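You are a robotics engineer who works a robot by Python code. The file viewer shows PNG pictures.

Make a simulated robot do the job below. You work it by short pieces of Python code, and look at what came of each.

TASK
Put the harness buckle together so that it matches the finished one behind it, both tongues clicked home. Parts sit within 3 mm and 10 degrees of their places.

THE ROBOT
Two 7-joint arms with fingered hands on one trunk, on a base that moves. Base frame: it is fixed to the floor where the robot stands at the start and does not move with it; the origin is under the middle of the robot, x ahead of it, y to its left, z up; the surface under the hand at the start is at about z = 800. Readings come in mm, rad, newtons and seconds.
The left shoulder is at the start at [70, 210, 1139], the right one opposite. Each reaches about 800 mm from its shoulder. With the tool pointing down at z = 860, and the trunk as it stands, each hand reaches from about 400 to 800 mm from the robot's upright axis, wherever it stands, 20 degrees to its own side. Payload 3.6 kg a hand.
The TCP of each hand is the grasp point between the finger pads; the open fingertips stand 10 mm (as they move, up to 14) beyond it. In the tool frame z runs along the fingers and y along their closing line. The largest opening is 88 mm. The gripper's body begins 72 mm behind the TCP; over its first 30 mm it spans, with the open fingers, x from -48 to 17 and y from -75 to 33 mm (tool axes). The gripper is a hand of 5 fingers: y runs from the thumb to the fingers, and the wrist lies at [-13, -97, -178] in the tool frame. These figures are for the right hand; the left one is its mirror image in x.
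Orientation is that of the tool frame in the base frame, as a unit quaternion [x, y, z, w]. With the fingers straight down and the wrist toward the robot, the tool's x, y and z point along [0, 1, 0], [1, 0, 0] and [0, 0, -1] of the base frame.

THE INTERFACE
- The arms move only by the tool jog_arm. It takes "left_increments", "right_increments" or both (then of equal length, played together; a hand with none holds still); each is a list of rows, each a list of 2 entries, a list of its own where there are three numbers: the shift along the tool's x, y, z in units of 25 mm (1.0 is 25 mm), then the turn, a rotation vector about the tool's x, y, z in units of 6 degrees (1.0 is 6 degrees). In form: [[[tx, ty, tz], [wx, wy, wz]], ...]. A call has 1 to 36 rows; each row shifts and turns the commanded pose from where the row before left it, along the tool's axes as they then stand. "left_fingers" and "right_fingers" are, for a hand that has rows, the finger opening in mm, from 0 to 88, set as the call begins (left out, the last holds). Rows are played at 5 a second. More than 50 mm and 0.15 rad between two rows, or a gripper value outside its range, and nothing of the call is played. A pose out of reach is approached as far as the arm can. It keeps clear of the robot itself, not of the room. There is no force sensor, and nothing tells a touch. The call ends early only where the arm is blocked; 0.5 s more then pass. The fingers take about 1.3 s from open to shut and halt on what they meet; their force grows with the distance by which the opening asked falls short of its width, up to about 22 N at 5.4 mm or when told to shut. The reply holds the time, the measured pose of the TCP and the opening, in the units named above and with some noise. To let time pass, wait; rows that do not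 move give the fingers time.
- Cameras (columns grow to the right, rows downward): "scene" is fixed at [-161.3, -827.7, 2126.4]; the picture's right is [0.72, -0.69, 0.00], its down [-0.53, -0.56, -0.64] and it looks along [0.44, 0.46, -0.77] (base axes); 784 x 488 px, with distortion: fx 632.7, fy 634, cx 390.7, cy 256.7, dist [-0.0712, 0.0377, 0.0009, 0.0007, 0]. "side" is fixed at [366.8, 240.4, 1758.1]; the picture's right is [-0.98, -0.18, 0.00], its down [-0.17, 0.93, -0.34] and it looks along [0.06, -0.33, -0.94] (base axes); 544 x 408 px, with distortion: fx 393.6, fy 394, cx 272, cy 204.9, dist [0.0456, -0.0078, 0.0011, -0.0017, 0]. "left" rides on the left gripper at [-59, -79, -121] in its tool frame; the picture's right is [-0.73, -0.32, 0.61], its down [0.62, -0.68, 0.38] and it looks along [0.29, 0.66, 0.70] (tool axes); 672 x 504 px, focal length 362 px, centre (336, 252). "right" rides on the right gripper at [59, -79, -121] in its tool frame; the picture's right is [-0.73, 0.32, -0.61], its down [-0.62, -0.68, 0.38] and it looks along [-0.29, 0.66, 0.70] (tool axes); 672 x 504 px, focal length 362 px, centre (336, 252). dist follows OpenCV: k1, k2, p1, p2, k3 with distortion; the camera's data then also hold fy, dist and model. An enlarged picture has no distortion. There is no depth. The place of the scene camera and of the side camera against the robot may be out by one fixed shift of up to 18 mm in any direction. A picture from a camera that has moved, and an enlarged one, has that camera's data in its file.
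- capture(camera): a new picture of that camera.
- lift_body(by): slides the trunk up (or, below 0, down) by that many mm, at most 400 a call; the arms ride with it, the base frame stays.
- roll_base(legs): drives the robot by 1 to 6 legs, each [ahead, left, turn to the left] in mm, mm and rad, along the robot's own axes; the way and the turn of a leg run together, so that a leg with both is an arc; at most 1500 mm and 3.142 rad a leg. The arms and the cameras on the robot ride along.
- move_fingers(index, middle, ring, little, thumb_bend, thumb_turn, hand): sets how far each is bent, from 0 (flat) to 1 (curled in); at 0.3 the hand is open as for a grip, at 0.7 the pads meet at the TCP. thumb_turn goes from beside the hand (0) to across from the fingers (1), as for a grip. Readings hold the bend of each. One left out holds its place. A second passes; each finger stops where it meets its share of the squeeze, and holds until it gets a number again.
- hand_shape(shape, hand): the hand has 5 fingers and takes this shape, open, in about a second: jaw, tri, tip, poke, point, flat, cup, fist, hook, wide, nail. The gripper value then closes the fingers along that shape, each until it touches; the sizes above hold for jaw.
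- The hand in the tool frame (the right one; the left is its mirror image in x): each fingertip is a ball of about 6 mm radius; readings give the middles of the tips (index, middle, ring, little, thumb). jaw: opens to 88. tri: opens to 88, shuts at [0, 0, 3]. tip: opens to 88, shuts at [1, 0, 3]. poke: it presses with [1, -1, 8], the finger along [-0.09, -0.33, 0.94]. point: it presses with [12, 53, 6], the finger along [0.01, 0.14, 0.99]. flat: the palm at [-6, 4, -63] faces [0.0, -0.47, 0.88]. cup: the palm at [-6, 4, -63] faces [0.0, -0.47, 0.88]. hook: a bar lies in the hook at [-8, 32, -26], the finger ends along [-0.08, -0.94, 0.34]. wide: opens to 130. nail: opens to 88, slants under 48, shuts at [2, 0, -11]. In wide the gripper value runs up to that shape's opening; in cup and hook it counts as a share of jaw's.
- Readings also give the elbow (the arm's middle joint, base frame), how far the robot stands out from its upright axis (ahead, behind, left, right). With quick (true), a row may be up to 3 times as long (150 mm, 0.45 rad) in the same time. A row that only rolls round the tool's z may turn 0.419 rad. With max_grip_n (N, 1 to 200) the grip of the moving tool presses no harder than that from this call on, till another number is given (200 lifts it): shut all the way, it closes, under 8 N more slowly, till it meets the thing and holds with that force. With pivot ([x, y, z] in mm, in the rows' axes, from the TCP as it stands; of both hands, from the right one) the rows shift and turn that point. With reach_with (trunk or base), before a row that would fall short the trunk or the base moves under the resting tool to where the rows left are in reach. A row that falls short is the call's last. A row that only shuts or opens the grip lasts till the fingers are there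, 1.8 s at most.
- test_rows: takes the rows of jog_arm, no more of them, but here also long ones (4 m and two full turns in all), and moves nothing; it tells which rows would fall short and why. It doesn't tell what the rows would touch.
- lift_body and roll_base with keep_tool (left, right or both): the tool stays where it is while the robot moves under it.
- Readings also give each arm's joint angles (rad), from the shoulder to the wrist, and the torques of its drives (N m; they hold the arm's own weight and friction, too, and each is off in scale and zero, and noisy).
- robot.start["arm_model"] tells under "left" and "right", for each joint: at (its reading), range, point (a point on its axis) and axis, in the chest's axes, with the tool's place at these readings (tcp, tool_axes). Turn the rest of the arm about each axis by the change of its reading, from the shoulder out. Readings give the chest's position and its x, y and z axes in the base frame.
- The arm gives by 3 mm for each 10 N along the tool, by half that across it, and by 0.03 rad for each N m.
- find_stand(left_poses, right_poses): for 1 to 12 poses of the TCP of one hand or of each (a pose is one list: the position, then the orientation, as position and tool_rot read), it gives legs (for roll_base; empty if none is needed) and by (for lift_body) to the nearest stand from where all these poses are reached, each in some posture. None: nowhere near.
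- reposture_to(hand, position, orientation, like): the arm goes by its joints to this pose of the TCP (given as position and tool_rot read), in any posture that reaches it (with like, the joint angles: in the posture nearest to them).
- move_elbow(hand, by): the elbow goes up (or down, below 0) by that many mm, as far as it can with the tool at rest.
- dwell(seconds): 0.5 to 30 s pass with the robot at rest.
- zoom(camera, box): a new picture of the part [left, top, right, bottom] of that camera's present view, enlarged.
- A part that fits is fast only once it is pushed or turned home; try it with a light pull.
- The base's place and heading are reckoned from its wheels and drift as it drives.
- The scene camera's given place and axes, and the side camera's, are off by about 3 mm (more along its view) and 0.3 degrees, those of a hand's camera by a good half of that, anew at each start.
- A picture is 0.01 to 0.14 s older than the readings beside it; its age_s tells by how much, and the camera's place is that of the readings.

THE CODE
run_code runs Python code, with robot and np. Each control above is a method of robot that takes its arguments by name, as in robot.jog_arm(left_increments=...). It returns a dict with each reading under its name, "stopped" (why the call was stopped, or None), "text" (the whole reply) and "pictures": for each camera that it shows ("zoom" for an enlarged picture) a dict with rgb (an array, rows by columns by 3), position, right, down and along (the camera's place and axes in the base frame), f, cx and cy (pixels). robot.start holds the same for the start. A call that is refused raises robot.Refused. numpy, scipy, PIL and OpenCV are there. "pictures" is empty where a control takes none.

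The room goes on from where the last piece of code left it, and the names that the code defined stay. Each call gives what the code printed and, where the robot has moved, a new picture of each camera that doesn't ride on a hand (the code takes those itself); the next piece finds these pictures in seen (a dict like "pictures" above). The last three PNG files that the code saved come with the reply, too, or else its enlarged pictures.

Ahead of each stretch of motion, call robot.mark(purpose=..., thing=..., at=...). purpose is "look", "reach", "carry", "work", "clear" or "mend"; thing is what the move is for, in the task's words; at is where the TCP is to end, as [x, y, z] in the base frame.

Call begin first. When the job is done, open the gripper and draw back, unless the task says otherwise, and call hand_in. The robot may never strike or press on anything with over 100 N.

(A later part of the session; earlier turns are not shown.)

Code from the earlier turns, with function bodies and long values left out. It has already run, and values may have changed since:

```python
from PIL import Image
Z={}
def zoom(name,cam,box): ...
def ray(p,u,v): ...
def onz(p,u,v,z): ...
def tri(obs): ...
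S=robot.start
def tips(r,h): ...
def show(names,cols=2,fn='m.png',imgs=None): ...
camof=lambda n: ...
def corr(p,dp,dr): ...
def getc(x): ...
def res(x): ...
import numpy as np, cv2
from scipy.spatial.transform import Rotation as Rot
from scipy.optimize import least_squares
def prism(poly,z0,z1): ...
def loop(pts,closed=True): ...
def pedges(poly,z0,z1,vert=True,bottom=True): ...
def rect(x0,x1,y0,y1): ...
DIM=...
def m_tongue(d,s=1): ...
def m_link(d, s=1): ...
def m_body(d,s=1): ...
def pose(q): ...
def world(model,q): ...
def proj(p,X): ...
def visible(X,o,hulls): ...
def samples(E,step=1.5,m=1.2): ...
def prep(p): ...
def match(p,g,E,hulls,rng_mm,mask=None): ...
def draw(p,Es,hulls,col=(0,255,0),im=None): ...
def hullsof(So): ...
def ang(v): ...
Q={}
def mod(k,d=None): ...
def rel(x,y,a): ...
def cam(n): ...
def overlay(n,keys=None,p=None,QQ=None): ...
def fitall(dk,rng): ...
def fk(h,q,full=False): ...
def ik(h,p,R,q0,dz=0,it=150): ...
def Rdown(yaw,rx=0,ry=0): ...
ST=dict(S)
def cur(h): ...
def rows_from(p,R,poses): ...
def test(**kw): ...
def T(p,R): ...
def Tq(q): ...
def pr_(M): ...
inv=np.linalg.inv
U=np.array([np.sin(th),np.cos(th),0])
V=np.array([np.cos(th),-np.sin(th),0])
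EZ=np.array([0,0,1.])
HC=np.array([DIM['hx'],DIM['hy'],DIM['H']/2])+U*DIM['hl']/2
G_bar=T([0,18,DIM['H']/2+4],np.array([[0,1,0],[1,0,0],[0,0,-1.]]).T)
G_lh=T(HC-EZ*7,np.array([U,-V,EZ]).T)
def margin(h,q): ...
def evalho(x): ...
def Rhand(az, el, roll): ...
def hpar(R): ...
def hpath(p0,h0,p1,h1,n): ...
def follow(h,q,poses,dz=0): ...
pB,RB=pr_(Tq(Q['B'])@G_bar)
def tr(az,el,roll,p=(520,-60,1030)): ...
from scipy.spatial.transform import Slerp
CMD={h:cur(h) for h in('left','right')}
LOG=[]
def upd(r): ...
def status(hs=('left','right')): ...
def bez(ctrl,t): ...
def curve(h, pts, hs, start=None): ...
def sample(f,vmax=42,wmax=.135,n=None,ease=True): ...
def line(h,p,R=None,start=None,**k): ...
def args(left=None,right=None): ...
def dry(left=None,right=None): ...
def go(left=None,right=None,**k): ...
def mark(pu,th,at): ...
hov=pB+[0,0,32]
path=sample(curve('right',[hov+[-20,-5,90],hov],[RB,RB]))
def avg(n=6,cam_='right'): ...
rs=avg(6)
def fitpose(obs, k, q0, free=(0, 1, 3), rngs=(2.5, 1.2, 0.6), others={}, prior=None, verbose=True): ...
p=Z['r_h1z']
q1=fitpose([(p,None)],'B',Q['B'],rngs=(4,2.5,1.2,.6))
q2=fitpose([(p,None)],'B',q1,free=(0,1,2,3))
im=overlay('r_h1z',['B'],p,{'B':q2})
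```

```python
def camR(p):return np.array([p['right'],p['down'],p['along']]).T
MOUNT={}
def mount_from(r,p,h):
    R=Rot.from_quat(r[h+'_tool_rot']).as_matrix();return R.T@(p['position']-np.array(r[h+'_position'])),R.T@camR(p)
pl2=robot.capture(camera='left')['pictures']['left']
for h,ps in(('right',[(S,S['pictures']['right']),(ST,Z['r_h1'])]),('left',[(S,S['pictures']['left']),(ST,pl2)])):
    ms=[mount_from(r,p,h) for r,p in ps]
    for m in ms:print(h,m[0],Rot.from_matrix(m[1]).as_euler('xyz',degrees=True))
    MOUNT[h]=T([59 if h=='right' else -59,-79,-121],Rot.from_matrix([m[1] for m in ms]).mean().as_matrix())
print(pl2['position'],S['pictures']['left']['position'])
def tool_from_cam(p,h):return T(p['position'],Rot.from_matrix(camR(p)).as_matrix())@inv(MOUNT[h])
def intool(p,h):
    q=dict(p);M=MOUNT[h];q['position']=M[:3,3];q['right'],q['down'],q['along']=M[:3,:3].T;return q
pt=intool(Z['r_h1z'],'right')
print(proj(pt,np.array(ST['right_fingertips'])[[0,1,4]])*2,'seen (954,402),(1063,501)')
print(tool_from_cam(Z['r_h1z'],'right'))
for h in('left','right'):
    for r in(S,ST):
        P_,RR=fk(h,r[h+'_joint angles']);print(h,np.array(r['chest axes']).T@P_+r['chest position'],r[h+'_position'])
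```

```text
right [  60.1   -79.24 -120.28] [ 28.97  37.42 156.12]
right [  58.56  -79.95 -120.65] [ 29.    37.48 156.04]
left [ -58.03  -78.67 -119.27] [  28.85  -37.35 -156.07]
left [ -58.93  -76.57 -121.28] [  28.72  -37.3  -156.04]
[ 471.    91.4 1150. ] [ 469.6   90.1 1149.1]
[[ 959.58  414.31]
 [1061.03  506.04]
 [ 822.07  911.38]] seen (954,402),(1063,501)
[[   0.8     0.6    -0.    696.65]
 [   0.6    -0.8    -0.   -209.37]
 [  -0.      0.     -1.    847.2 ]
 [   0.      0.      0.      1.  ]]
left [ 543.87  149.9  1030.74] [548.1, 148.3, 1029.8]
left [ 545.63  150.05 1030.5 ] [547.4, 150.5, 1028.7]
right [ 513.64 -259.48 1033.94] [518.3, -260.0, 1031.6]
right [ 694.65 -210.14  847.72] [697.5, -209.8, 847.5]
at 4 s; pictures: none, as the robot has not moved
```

```python
DM={'right':np.array([-.6,-.5,.2]),'left':np.zeros(3)}
def hcam(p,h):
    q=dict(p);Tt=tool_from_cam(p,h);q['position']=p['position']+Tt[:3,:3]@DM[h];return q,Tt
p,Tt=hcam(Z['r_h1z'],'right')
qb=fitpose([(p,None)],'B',q2,free=(0,1,2,3))
G_bar=T([0,15.6,DIM['H']/2+3.6],G_bar[:3,:3])
tg,RB=pr_(Tq(qb)@G_bar)
d=tg-Tt[:3,3];print('move',d)
tgt=CMD['right'][0]+d
path=line('right',tgt,RB,vmax=14)
mark('reach','blue link (far one, to be turned over)',tg)
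go(right=path);status(['right'])
zoom('r_g1','right',[180,195,440,390])
p,Tt=hcam(Z['r_g1'],'right')
qb2=fitpose([(p,None)],'B',qb,free=(0,1,2,3))
print('tool in link frame',(inv(Tq(qb2))@Tt)[:3,3])
Image.fromarray(overlay('r_g1',['B'],p,{'B':qb2})).resize((1008,756),Image.LANCZOS).save('a.png')
```

```text
B [ 684.41 -221.15  800.58  -53.12    0.      0.  ] n 239 med 0.039
move [  0.25  -2.42 -35.27]
right pos [ 700.2 -214.4  812. ] err [ 1.77 -2.03  1.91] rot err [-0.14  0.07  0.07] w 33.3 
   tips [[7.0, 23.0, 3.0], [-6.5, 23.0, 3.9], [-21.2, -5.2, -46.0], [-30.3, -7.5, -51.6], [0.0, -22.8, 2.7]] 
   q [1.456, 0.194, -2.018, 0.705, -1.981, 1.166, -1.457] tau [15.08, 0.15, 2.61, -2.39, -0.61, -0.03, -0.01]
t 5.3 stopped None chest [3.9, -0.3, 1140.6]
r_g1 935.0 403.2 147.3 (504, 672, 3)
B [ 684.58 -220.19  799.96  -53.17    0.      0.  ] n 226 med 0.04
tool in link frame [ 1.24 16.25 12.05]
at 5 s; pictures: scene, side, a.png
```

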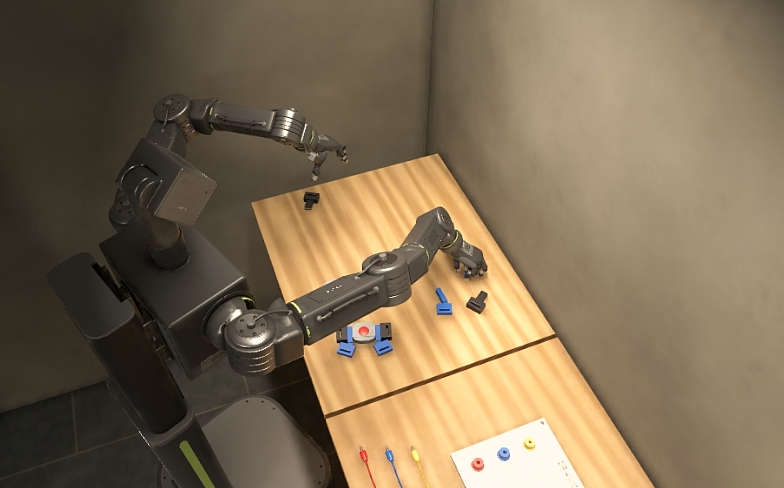

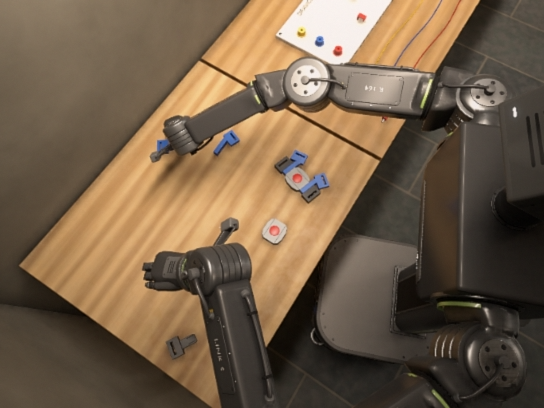

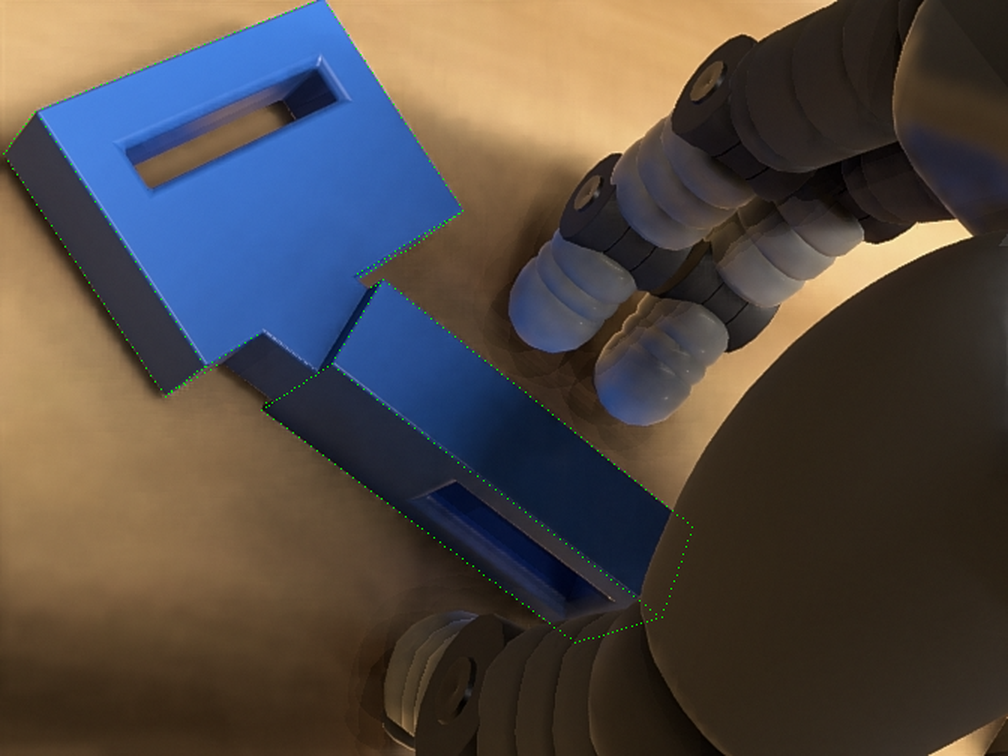

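```python
Rl=pose(qb2)[0]
d=Rl@(np.array([0,15.7,11.4])-np.array([1.24,16.25,12.05]))
pc,Rc=CMD['right']
go(right=[(pc+d,Rc)]*5,right_fingers=0,max_grip_n=12);status(['right'])
zoom('r_g2','right',[160,185,440,395])
def inhand(n,h,k,q0,**kw):
    p=intool(Z[n],h);p['position']=p['position']+DM[h]
    return p
def q_of(M):
    e=Rot.from_matrix(M[:3,:3]).as_euler('xyz',degrees=True);return np.array([*M[:3,3],e[2],e[0],e[1]])
p,Tt=hcam(Z['r_g2'],'right')
qb3=fitpose([(p,None)],'B',qb2,free=range(6))
Gm=inv(Tq(qb3))@Tt;print('tool in link frame',Gm)
print('tips in link',np.array(ST['right_fingertips'])@Gm[:3,:3].T+Gm[:3,3])
Image.fromarray(overlay('r_g2',['B'],p,{'B':qb3})).resize((1008,756),Image.LANCZOS).save('a.png')
```

```text
right pos [ 697.2 -211.4  810.8] err [-0.05  0.31  1.36] rot err [-0.14  0.07  0.07] w 5.4 
   tips [[6.5, 6.7, 2.6], [-7.2, 5.5, 2.8], [-20.9, -5.7, -48.0], [-30.8, -7.1, -53.3], [0.8, -10.1, 2.3]] 
   q [1.457, 0.199, -2.021, 0.723, -1.984, 1.169, -1.443] tau [14.74, 0.11, 2.84, -2.38, -0.52, 0.0, -0.04]
t 6.9 stopped None chest [3.8, -0.2, 1140.6]
r_g2 868.2 422.4 160.8 (504, 672, 3)
B [ 682.94 -217.64  799.81  -54.99   -0.13    3.3 ] n 214 med 0.028
tool in link frame [[-0.04  1.    0.06  2.39]
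 [ 1.    0.04 -0.   15.29]
 [-0.    0.06 -1.   10.85]
 [ 0.    0.    0.    1.  ]]
tips in link [[  8.98  22.02   8.61]
 [  8.3    8.29   8.4 ]
 [ -5.31  -5.71  58.52]
 [ -6.65 -15.64  63.78]
 [ -7.59  15.71   7.96]]
at 7 s; pictures: scene, side, a.png
```

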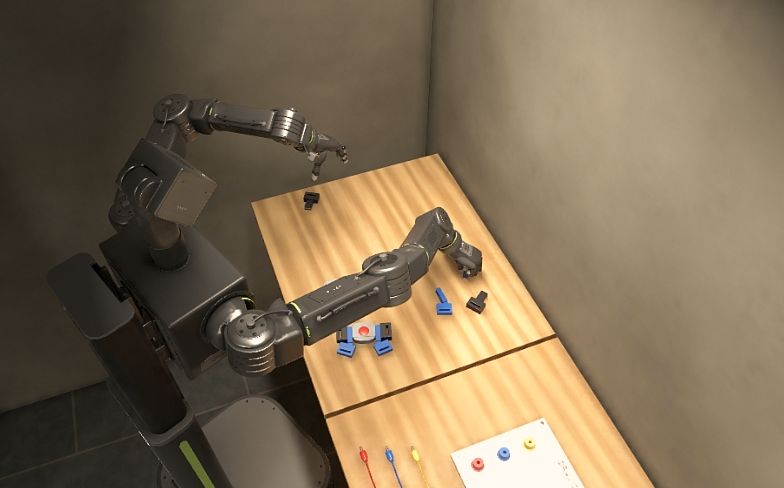

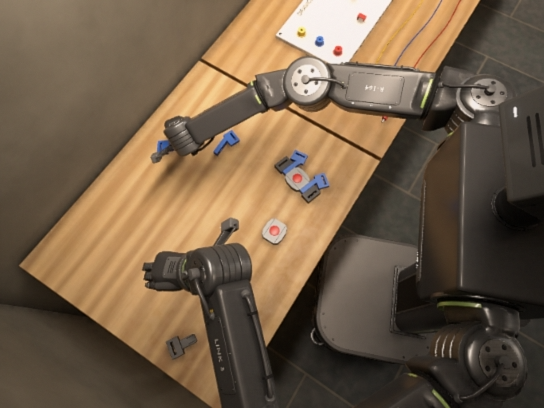

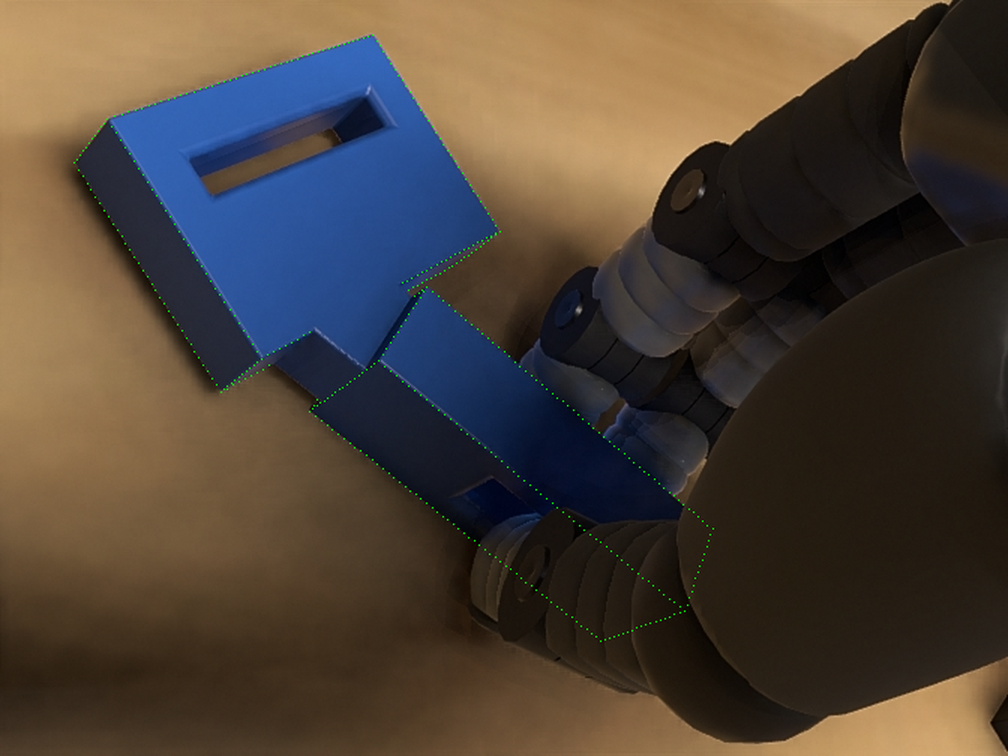

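```python
DM['right']=np.array([-.5,-.3,-.2])
Gm_R=Gm.copy()
def plan_ho(az,el,roll,p):
    p=np.array(p,float);RR=Rhand(az,el,roll)
    TLk=T(p,RR)@inv(Gm_R);pl,RL=pr_(TLk@G_lh)
    p0,R0=CMD['right'];h0=hpar(R0)
    f=curve('right',[p0+[0,0,130],p0+[-110,30,190],p+[0,-40,0],p],[h0,[0,-62,50],[75,-45,140],[az,el,roll]])
    r=sample(f)
    hl=hpar(RL);pre=pl-RL[:,2]*45
    g=curve('left',[CMD['left'][0]+[0,0,20],pre-RL[:,2]*70,pre],[[-45,-55,0],[hl[0],-30,hl[2]],hl])
    l=sample(g,n=len(r))
    return r,l,pl,RL
G_lh=T(HC-EZ*4.3,np.array([U,-V,EZ]).T)
for a in[(90,5,170,(520,-60,1010)),(90,0,170,(520,-60,1010))]:
    r,l,pl,RL=plan_ho(*a);print(a,len(r),len(l),pl,hpar(RL))
    print(follow('right',ST['right_joint angles'],r)[3][::4]);print(follow('left',ST['left_joint angles'],l)[3][::4])
    dry(left=l,right=r)
```

```text
(90, 5, 170, (520, -60, 1010)) 22 22 [ 565.6   -48.83 1016.41] [-75.    -7.96  -7.26]
[[ 1.5   0.22 -2.01  0.76 -1.97  1.2  -1.46]
 [ 1.78  0.7  -1.92  1.63 -2.05  1.13 -1.1 ]
 [ 1.72  0.99 -1.79  1.91 -1.96  0.78 -0.99]
 [ 1.55  1.07 -1.7   1.88 -1.31  0.48 -1.38]
 [ 1.19  0.98 -1.38  1.71 -0.59  0.65 -1.86]
 [ 0.98  0.81 -1.23  1.5  -0.23  0.92 -1.97]]
[[ 1.7   0.81 -1.51  1.91  1.14 -1.38  1.09]
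 [ 1.69  0.85 -1.47  1.88  1.28 -1.22  0.74]
 [ 1.65  0.85 -1.41  1.84  1.44 -1.06  0.39]
 [ 1.57  0.82 -1.33  1.77  1.64 -0.91  0.04]
 [ 1.41  0.74 -1.21  1.68  1.88 -0.77 -0.33]
 [ 1.16  0.62 -1.05  1.6   2.08 -0.64 -0.69]]
dry: 22 every row is in reach
(90, 0, 170, (520, -60, 1010)) 22 22 [ 565.6   -48.31 1015.41] [-75.12  -3.13  -8.56]
[[ 1.5   0.22 -2.01  0.75 -1.97  1.19 -1.46]
 [ 1.78  0.69 -1.92  1.61 -2.05  1.14 -1.11]
 [ 1.73  0.97 -1.8   1.9  -1.96  0.81 -0.99]
 [ 1.58  1.06 -1.71  1.89 -1.37  0.52 -1.32]
 [ 1.25  0.99 -1.43  1.73 -0.67  0.64 -1.78]
 [ 1.04  0.84 -1.28  1.53 -0.29  0.89 -1.9 ]]
[[ 1.7   0.81 -1.51  1.91  1.14 -1.38  1.09]
 [ 1.68  0.85 -1.47  1.88  1.28 -1.21  0.72]
 [ 1.64  0.86 -1.41  1.83  1.45 -1.04  0.36]
 [ 1.54  0.83 -1.32  1.77  1.67 -0.87 -0.01]
 [ 1.35  0.75 -1.18  1.67  1.94 -0.72 -0.41]
 [ 1.07  0.62 -0.98  1.59  2.16 -0.62 -0.8 ]]
dry: 22 every row is in reach
at 7 s; pictures: scene, side
```

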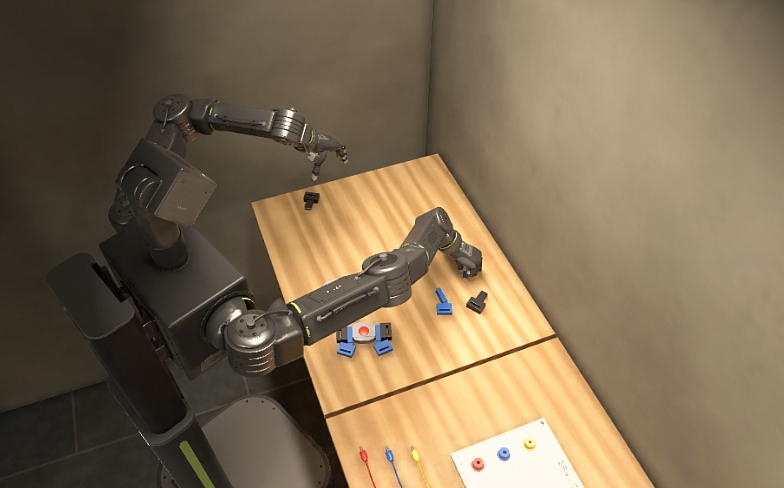

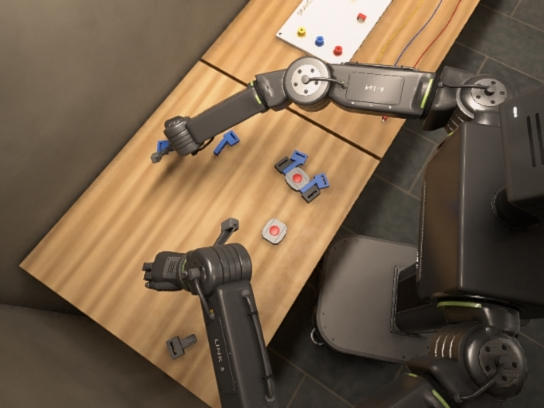

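```python
r,l,pl,RL=plan_ho(90,3,170,(520,-60,1010))
Vl=np.vstack(mod('B')[0])
dm=[];cz=[]
for (p1,R1),(p2,R2) in zip(r,l):
    M=T(p1,R1)@inv(Gm_R);X=Vl@M[:3,:3].T+M[:3,3]
    F=np.array([[-7,34,3],[7,34,3],[0,-34,3],[-59,-79,-121]])@R2.T+p2
    dm.append(np.linalg.norm(X[:,None]-F[None],axis=2).min());cz.append(min(X[:,2].min(),(R1@[59,-79,-121]+p1)[2]))
print(np.round(dm),np.round(cz))
if min(dm)>25 and dry(left=l,right=r):
    mark('carry','blue link (turn it over for the left hand)',r[-1][0])
    upd(robot.hand_shape(shape='tri',hand='left'))
    go(left=l,right=r,left_fingers=56);status()
    Z['l_h1']=robot.capture(camera='left')['pictures']['left'];Z['r_h2']=robot.capture(camera='right')['pictures']['right']
    qk=q_of(T(*cur('right'))@inv(Gm_R))
    show(None,imgs=[overlay('l_h1',['B'],Z['l_h1'],{'B':qk}),overlay('r_h2',['B'],Z['r_h2'],{'B':qk})],fn='a.png')
```

```text
[395. 369. 338. 311. 285. 262. 242. 225. 208. 193. 178. 163. 148. 134. 119. 104.  91.  78.  66.  55.  48.  45.] [821. 860. 895. 919. 936. 948. 958. 965. 971. 976. 981. 985. 989. 992. 994. 996. 997. 999. 999. 997. 995. 994.]
dry: 22 every row is in reach
left pos [ 558.9  -12.7 1047. ] err [-1.81  3.27  0.4 ] rot err [-0.11 -0.05  0.26] w 56.7 
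   tips [[-7.3, 34.3, 4.0], [6.6, 34.2, 3.5], [21.0, -6.4, -46.0], [30.7, -7.0, -50.5], [0.4, -34.4, 3.3]] 
   q [1.11, 0.644, -1.042, 1.627, 2.164, -0.579, -0.789] tau [14.77, 1.91, 5.98, 3.48, 0.26, 0.55, 0.04]
right pos [ 519.4  -58.5 1010.3] err [-0.6  1.5  0.3] rot err [ 0.06  0.11 -0.33] w 3.6 
   tips [[8.1, 6.2, 3.0], [-5.7, 6.4, 2.7], [-20.6, -3.8, -55.1], [-30.7, -4.3, -59.7], [0.3, -8.2, 2.6]] 
   q [0.953, 0.808, -1.204, 1.529, -0.25, 0.916, -1.937] tau [10.37, 3.37, 6.56, 1.59, 0.8, 0.05, -0.18]
t 13.5 stopped None chest [4.1, 0.4, 1140.4]
at 13 s; pictures: scene, side, a.png
```

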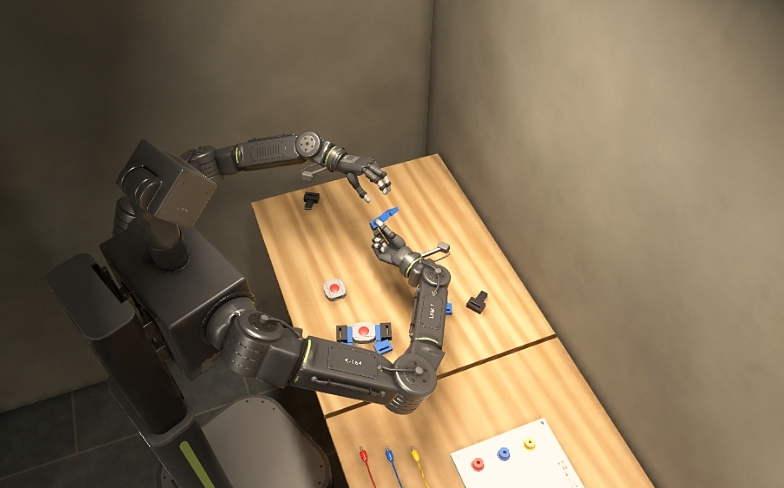

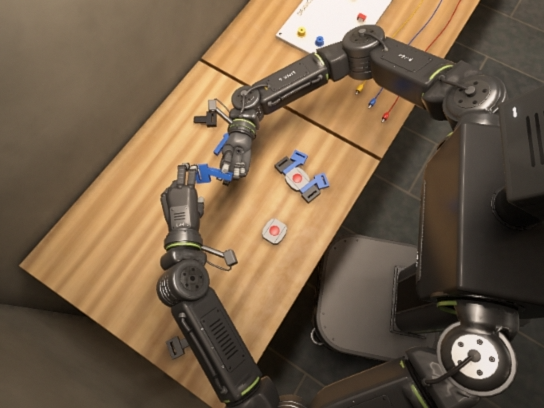

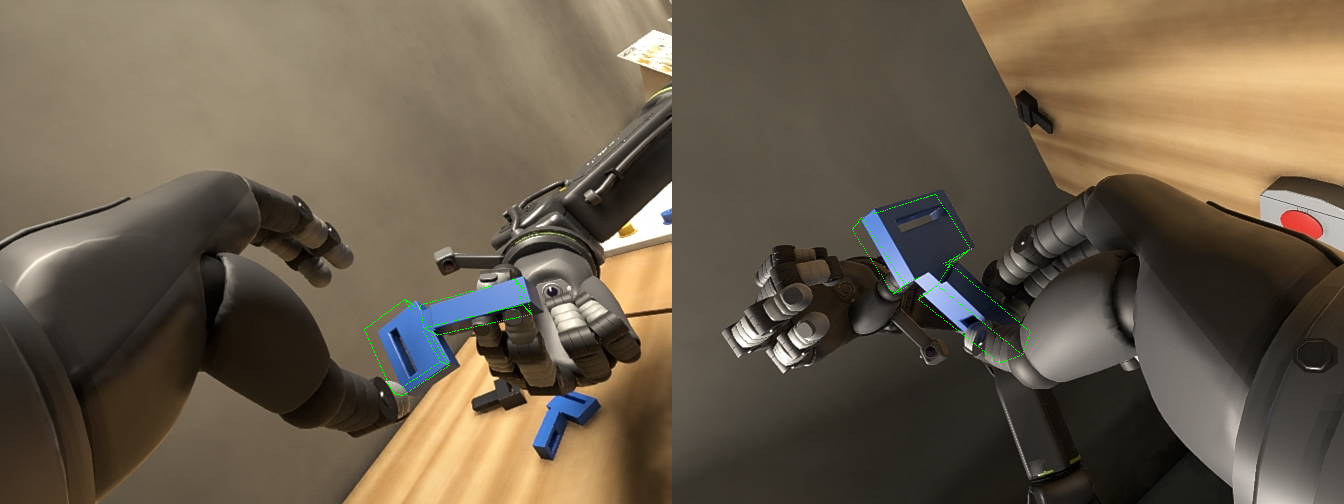

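```python
zoom('l_h1z','left',[290,225,570,435]);zoom('r_h2z','right',[140,175,400,370])
show(['l_h1z','r_h2z'],fn='a.png')
```

```text
l_h1z 868.2 110.4 64.8 (504, 672, 3)
r_h2z 935.0 506.6 199.0 (504, 672, 3)
at 13 s; pictures: a.png
```

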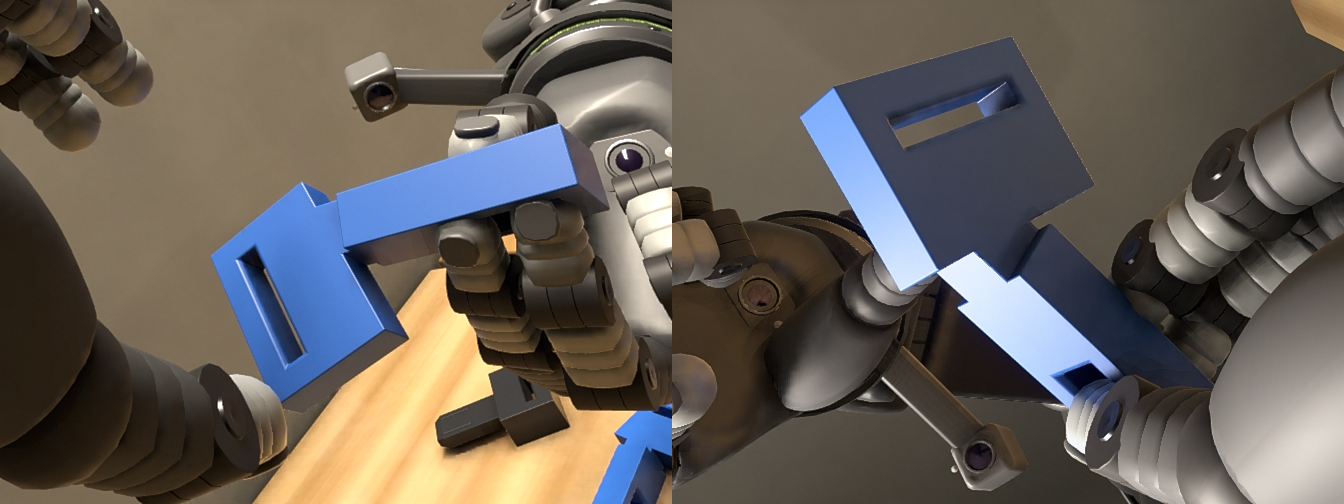

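```python
def camin(p,M):
    # the camera expressed in frame M
    q=dict(p);R,t=M[:3,:3],M[:3,3];q['position']=R.T@(p['position']-t)
    for k in('right','down','along'):q[k]=R.T@p[k]
    return q
def toolcam(n,h):
    prep(Z[n]);p=intool(Z[n],h);p['position']=p['position']+DM[h];return p
def pnp(p,X,uv,M0):
    f=lambda x:(proj(camin(p,M0@Tq(x)),np.array(X))-np.array(uv)).ravel()
    s=least_squares(f,np.zeros(6));print('pnp rms',np.sqrt(np.mean(s.fun**2)).round(2));return M0@Tq(s.x)
def fitM(p,k,M0,mask=None,**kw):
    kw.setdefault('free',range(6))
    q=fitpose([(camin(p,M0),mask)],k,np.zeros(6),**kw);return M0@Tq(q)
def drawM(p,items):
    So=[];Es=[]
    for k,M in items:
        s,E=mod(k);So+=[v@M[:3,:3].T+M[:3,3] for v in s];Es.append(np.array(E)@M[:3,:3].T+M[:3,3])
    return draw(p,Es,hullsof(So))
def circ(im,p,Xs,r=6):
    for X in Xs:
        u,v=proj(p,X)[0];cv2.circle(im,(int(round(u*16)),int(round(v*16))),int(16*r*p['f']/((X-p['position'])@p['along'])),(255,0,0),1,cv2.LINE_AA,4)
    return im
hv=mod('B')[0][1] # 0..3 bottom, 4..7 top: inner near, outer near, outer far, inner far
print(hv)
pR=toolcam('r_h2z','right');pL=toolcam('l_h1z','left')
MR=pnp(pR,hv[[7,6,5,4,3,0]],[(164,86),(341,37),(421,185),(267,270),(129,117),(228,291)],inv(Gm_R))
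MR=fitM(pR,'B',MR,rngs=(1.2,.6))
t2=DIM['T']/2
ML=pnp(pL,[(-t2,45.5,0),(t2,45.5,0),(-t2,0,0),(t2,0,0),(t2,0,15.5),hv[0],hv[3],hv[2],hv[1]],[(337,193),(345,251),(560,123),(576,185),(607,207),(302,182),(211,257),(280,401),(386,328)],inv(T(*cur('left')))@T(*cur('right'))@MR)
ML=fitM(pL,'B',ML,rngs=(1.2,.6))
print('change in right hand',q_of(Gm_R@MR))
print('right tips in link',(np.array(ST['right_fingertips'])[[0,1,4]]-MR[:3,3])@MR[:3,:3])
WR=tool_from_cam(Z['r_h2z'],'right')@MR;WL=tool_from_cam(Z['l_h1z'],'left')@ML
print('left vs right',q_of(inv(WR)@WL))
print('needed left move (tool)',q_of(ML@G_lh))
print(proj(pL,np.array(ST['left_fingertips'])[[0,1,4]]))
show(None,imgs=[circ(drawM(pL,[('B',ML)]),pL,np.array(ST['left_fingertips'])[[0,1,4]]),drawM(pR,[('B',MR)])],fn='a.png')
zoom('l_tips','left',[280,225,380,300])
pp=toolcam('l_tips','left');Image.fromarray(circ(pp['rgb'].copy(),pp,np.array(ST['left_fingertips'])[[0,1]])).save('b.png');print(proj(pp,np.array(ST['left_fingertips'])[[0,1]]))
```

```text
[[-12.61  55.14   2.92]
 [ 22.42  41.03   2.92]
 [ 33.16  67.71   2.92]
 [ -1.87  81.82   2.92]
 [-12.61  55.14  12.59]
 [ 22.42  41.03  12.59]
 [ 33.16  67.71  12.59]
 [ -1.87  81.82  12.59]]
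pnp rms 0.63
B [-0.56  0.15  1.39  0.01 -0.82  0.22] n 216 med 0.042
pnp rms 1.52
B [ 0.84 -0.96 -2.7   0.16  0.4   1.88] n 250 med 0.045
change in right hand [ 1.39  0.8  -1.56  0.71  6.58  2.19]
right tips in link [[ 6.96 23.71  7.34]
 [ 7.46 10.05  9.31]
 [-7.22 15.51  7.34]]
left vs right [-0.45 -3.84  0.08 -0.39 -0.29  0.48]
needed left move (tool) [-3.54 -2.84 48.86  0.04  5.17 -5.28]
[[118.47  78.24]
 [ 68.29 119.1 ]
 [226.45 417.92]]
l_tips 2431.1 376.3 181.4 (504, 672, 3)
[[398.9  219.03]
 [258.37 333.45]]
at 13 s; pictures: a.png, b.png
```

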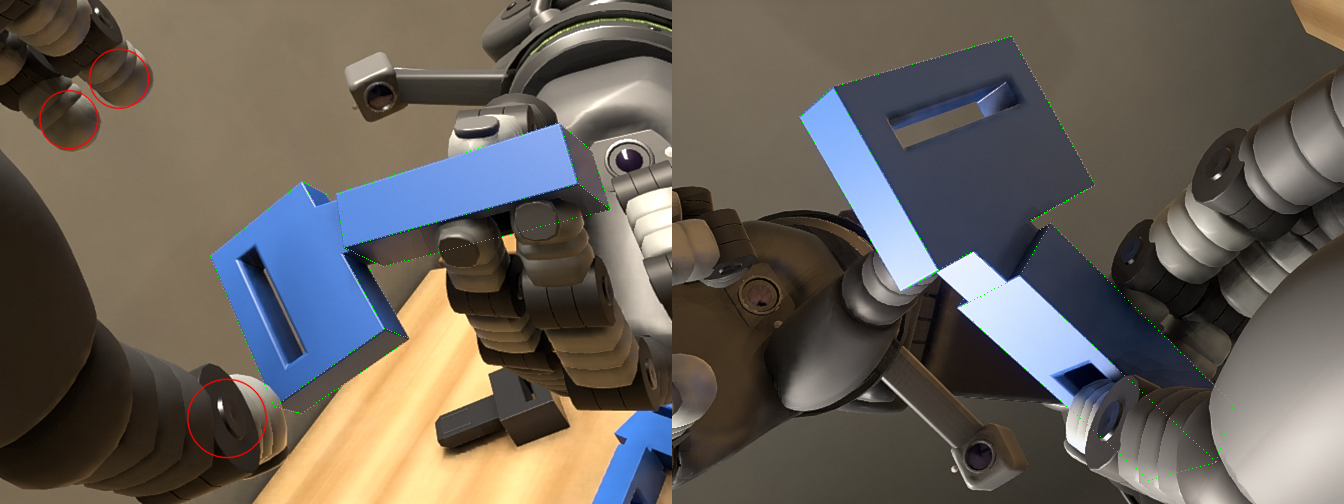

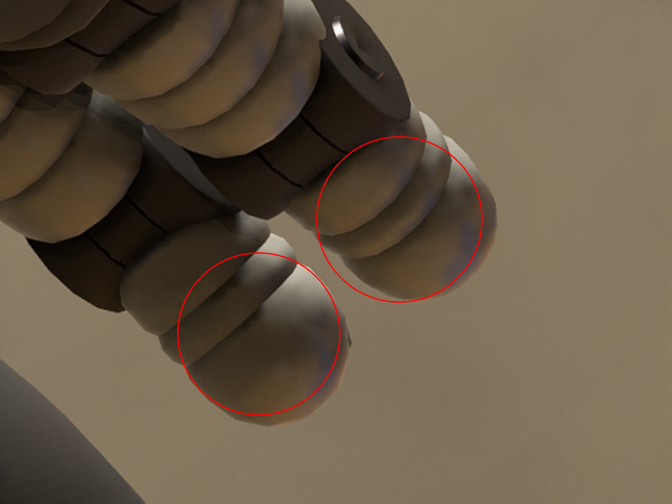

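```python
DM['left']=np.array([.5,.6,-.4])
pL=toolcam('l_h1z','left');ML=fitM(pL,'B',ML,rngs=(1.5,.6))
Tg=T(*CMD['left'])@ML@G_lh;pg,Rg=pr_(Tg)
p0,R0=CMD['left'];sl=Slerp([0,1],Rot.from_matrix([R0,Rg]))
f=lambda t:(bez([p0,pg-Rg[:,2]*25,pg],t),sl(min(1,t*1.6)).as_matrix())
l=sample(f,vmax=14)
if dry(left=l):
    mark('reach','blue link (take it by its head)',pg)
    go(left=l);status()
    zoom('l_h2z','left',[270,190,590,430])
    pL=toolcam('l_h2z','left');ML=fitM(pL,'B',inv(G_lh),rngs=(3,1.5,.6))
    print('needed left move (tool)',q_of(ML@G_lh))
    Image.fromarray(drawM(pL,[('B',ML)])).resize((1008,756),Image.LANCZOS).save('a.png')
```

```text
B [-0.37  0.66 -0.43 -0.01 -0.03  0.01] n 250 med 0.048
dry: 5 every row is in reach
left pos [ 562.9  -50.1 1013.1] err [0.43 0.47 0.66] rot err [ 0.17 -0.03  0.  ] w 56.7 
   tips [[-7.3, 34.3, 4.0], [6.6, 34.2, 3.5], [21.0, -6.4, -46.0], [30.7, -7.0, -50.5], [0.4, -34.4, 3.3]] 
   q [1.129, 0.504, -1.089, 1.466, 2.155, -0.688, -0.799] tau [15.15, 0.99, 5.52, 3.36, 0.31, 0.48, 0.04]
right pos [ 519.5  -58.7 1010.1] err [-0.5  1.3  0.1] rot err [ 0.06  0.11 -0.33] w 4.1 
   tips [[8.1, 6.2, 3.0], [-5.7, 6.4, 2.7], [-20.6, -3.8, -55.1], [-30.7, -4.3, -59.7], [0.3, -8.2, 2.6]] 
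   q [0.953, 0.81, -1.204, 1.531, -0.25, 0.916, -1.937] tau [10.86, 3.43, 6.8, 1.64, 0.89, 0.13, -0.12]
t 15.0 stopped None chest [4.3, 0.2, 1140.4]
l_h2z 759.7 138.6 130.2 (504, 672, 3)
B [ 1.74  0.08 -1.49  0.89  1.68  1.32] n 237 med 0.048
needed left move (tool) [ 0.43 -0.81  0.07  0.85  1.86 -1.06]
at 15 s; pictures: scene, side, a.png
```

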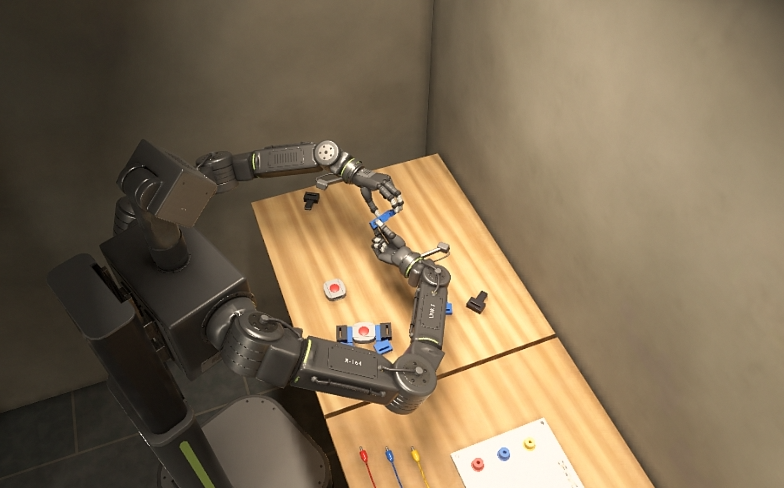

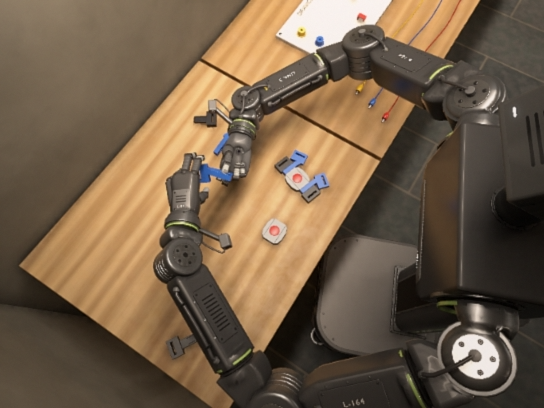

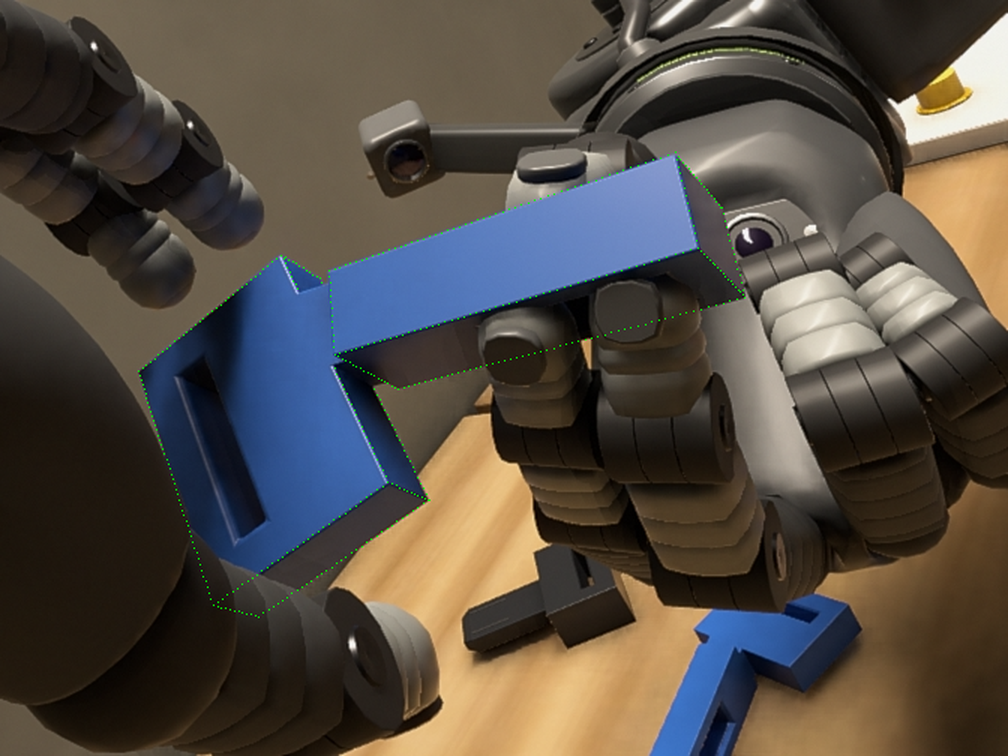

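```python
pg,Rg=pr_(T(*CMD['left'])@ML@G_lh@T([0,0,.3],np.eye(3)))
go(left=[(pg,Rg)]*4,left_fingers=0,max_grip_n=10);status()
zoom('l_h3z','left',[270,190,590,430])
pL=toolcam('l_h3z','left');ML=fitM(pL,'B',inv(G_lh),rngs=(3,1.5,.6))
print('offset from nominal',q_of(ML@G_lh))
print('left tips in head frame',((np.array(ST['left_fingertips'])[[0,1,4]]-ML[:3,3])@ML[:3,:3]-HC)@np.array([U,V,EZ]).T)
Image.fromarray(drawM(pL,[('B',ML)])).resize((1008,756),Image.LANCZOS).save('a.png')
```

```text
left pos [ 562.5  -48.5 1011.7] err [-0.15  1.67  0.15] rot err [-0.25 -0.03  0.06] w 34.7 
   tips [[-7.2, 23.5, 3.8], [6.5, 23.5, 2.8], [21.4, -6.1, -47.2], [31.0, -7.1, -53.0], [-0.8, -23.2, 1.0]] 
   q [1.143, 0.494, -1.089, 1.44, 2.162, -0.733, -0.808] tau [13.99, 0.76, 5.26, 3.07, 0.32, 0.28, 0.03]
right pos [ 519.3  -58.5 1010.1] err [-0.7  1.5  0.1] rot err [ 0.06  0.11 -0.33] w 4.2 
   tips [[6.8, 5.7, 3.4], [-5.1, 4.5, 3.5], [-20.6, -3.8, -55.1], [-30.7, -4.3, -59.7], [1.9, -8.8, 1.9]] 
   q [0.953, 0.808, -1.204, 1.531, -0.25, 0.916, -1.937] tau [11.23, 3.66, 7.14, 1.63, 1.03, 0.0, -0.1]
t 16.5 stopped None chest [4.2, 0.2, 1140.4]
l_h3z 759.7 138.6 130.2 (504, 672, 3)
B [-1.28  1.27 -0.43 -3.27  0.7  -0.02] n 215 med 0.048
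offset from nominal [ 1.32 -1.85  0.32 -3.27  0.25 -0.65]
left tips in head frame [[ -9.91 -24.83  -0.82]
 [  3.75 -25.61  -1.97]
 [ -0.89  21.44  -3.52]]
at 16 s; pictures: scene, side, a.png
```

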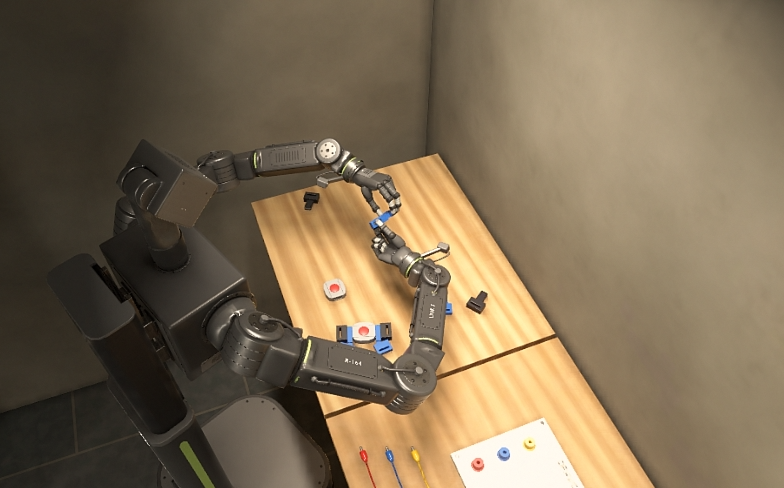

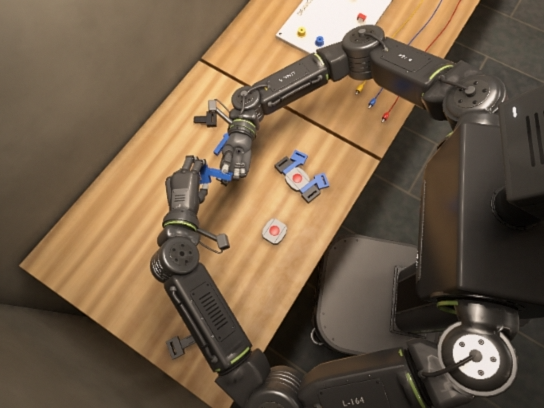

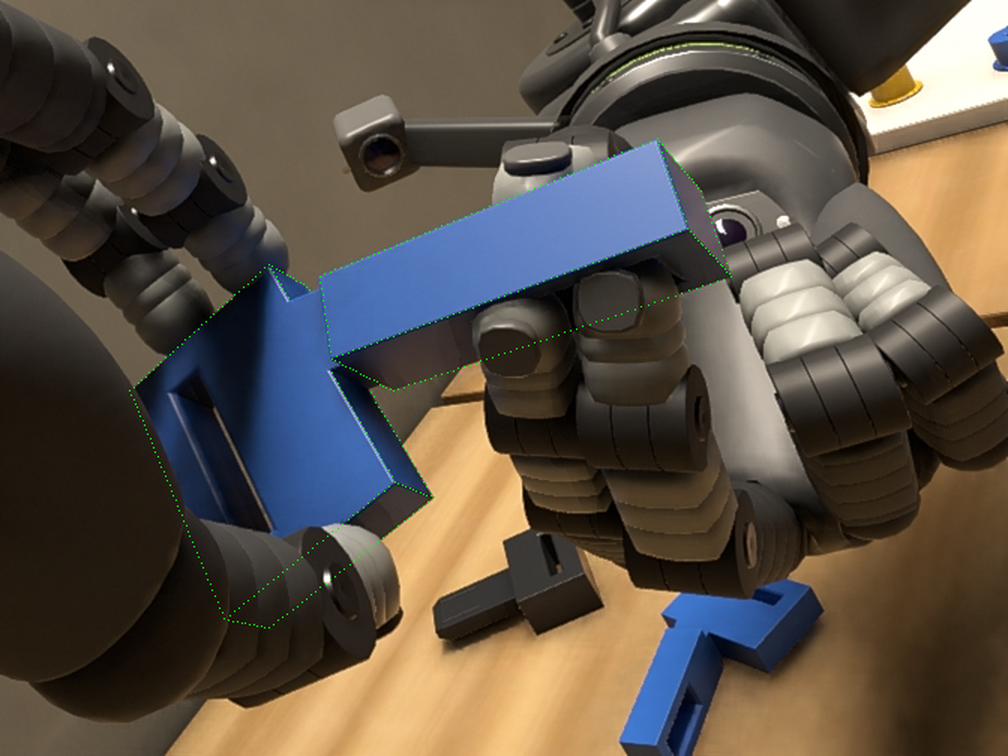

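```python
zoom('r_h3z','right',[130,150,330,320]);zoom('s_h3','side',[170,150,240,200]);zoom('c_h3','scene',[350,185,420,240])
pR=toolcam('r_h3z','right');MR=fitM(pR,'B',MR,rngs=(3,1.5,.6))
X=(((np.array(ST['left_fingertips'])[[0,1,4]]-ML[:3,3])@ML[:3,:3]))@MR[:3,:3].T+MR[:3,3]
Image.fromarray(circ(drawM(pR,[('B',MR)]),pR,X)).resize((1344,1008),Image.LANCZOS).save('a.png');show(['s_h3','c_h3'],fn='b.png')
```

```text
r_h3z 1072.5 650.3 302.4 (504, 672, 3)
s_h3 3077.3 793.9 438.2 (410, 544, 3)
c_h3 5612.6 442.5 635.9 (488, 784, 3)
B [-0.91  1.12 -0.36 -2.2   2.31  0.74] n 179 med 0.052
at 16 s; pictures: a.png, b.png
```

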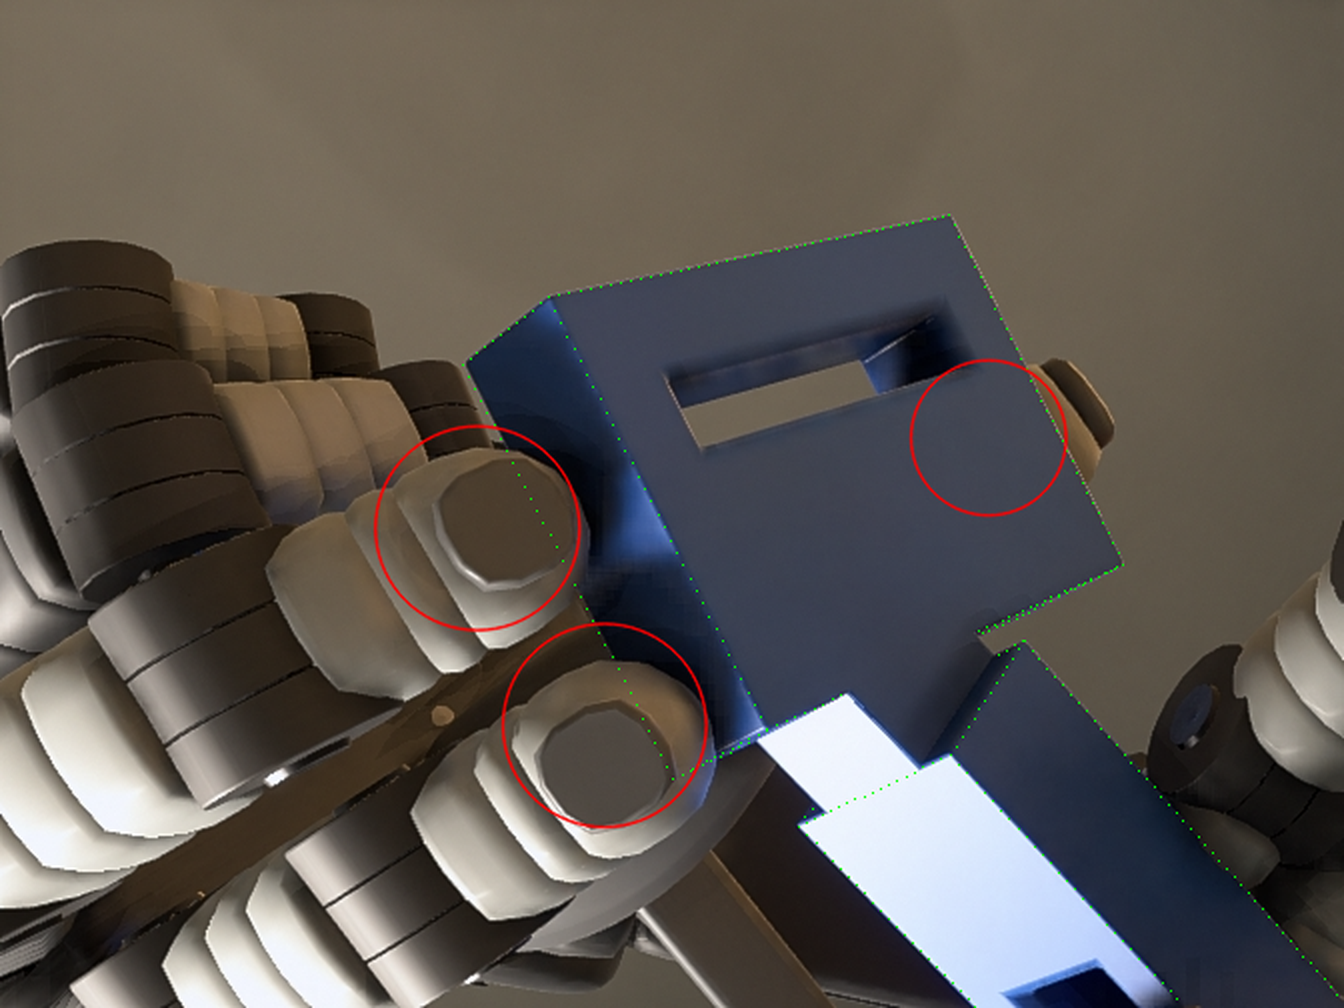

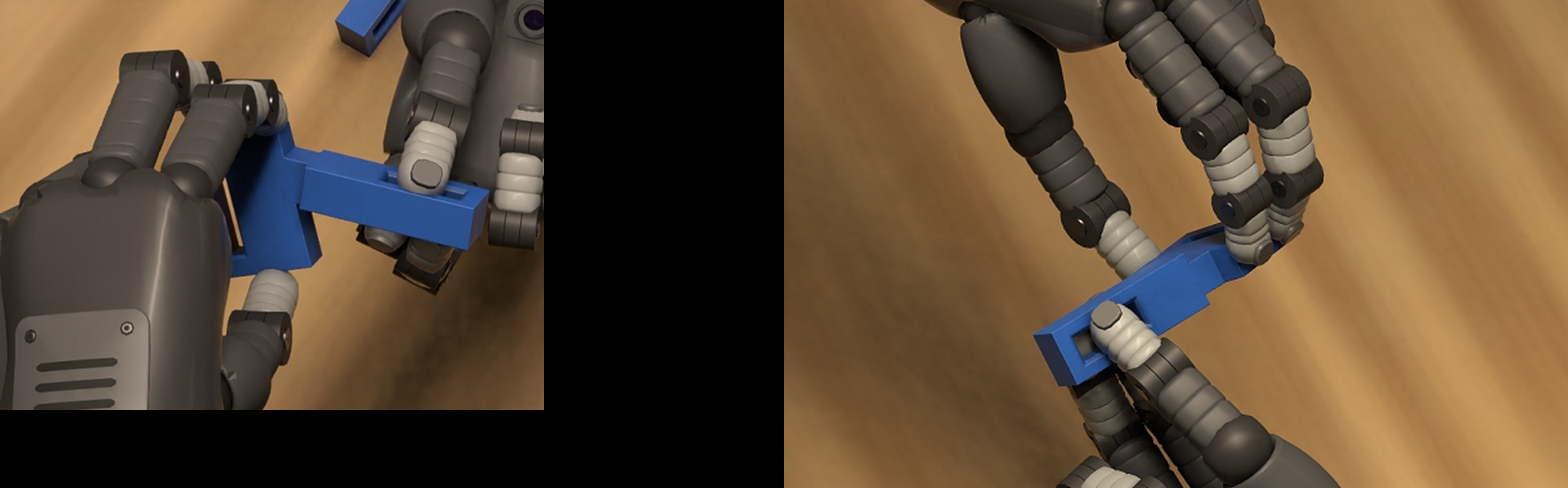

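```python
WR=tool_from_cam(Z['r_h3z'],'right')@MR
zoom('s_h4','side',[185,160,225,190])
ps=cam('s_h4');prep(ps)
Ws=fitM(ps,'B',WR,rngs=(4,2,1,.6),free=(0,1,2))
cS=camin(ps,Ws);cR=camin(pR,MR);cL=camin(pL,ML)
zoom('l_th','left',[340,330,420,390]);zoom('r_th','right',[250,190,320,242])
cL=camin(toolcam('l_th','left'),ML);cR=camin(toolcam('r_th','right'),MR)
HB=np.array([U,V,EZ])
X=HC+np.array([-1,23,-2.5])@HB
ims=[circ(drawM(c,[('B',np.eye(4))]),c,[X]) for c in(cS,cL,cR)]
print([proj(c,X) for c in(cS,cL,cR)])
show(None,imgs=ims,fn='a.png')
```

```text
s_h4 5375.8 1184.3 612.1 (410, 544, 3)
B [ 0.02 -0.05  2.26  0.    0.    0.  ] n 144 med 0.097
l_th 3038.8 -33.6 -655.2 (504, 672, 3)
r_th 3473.0 825.6 597.6 (504, 672, 3)
[array([[270.22, 342.55]]), array([[312.96, 368.41]]), array([[354.1 , 312.38]])]
at 16 s; pictures: a.png
```

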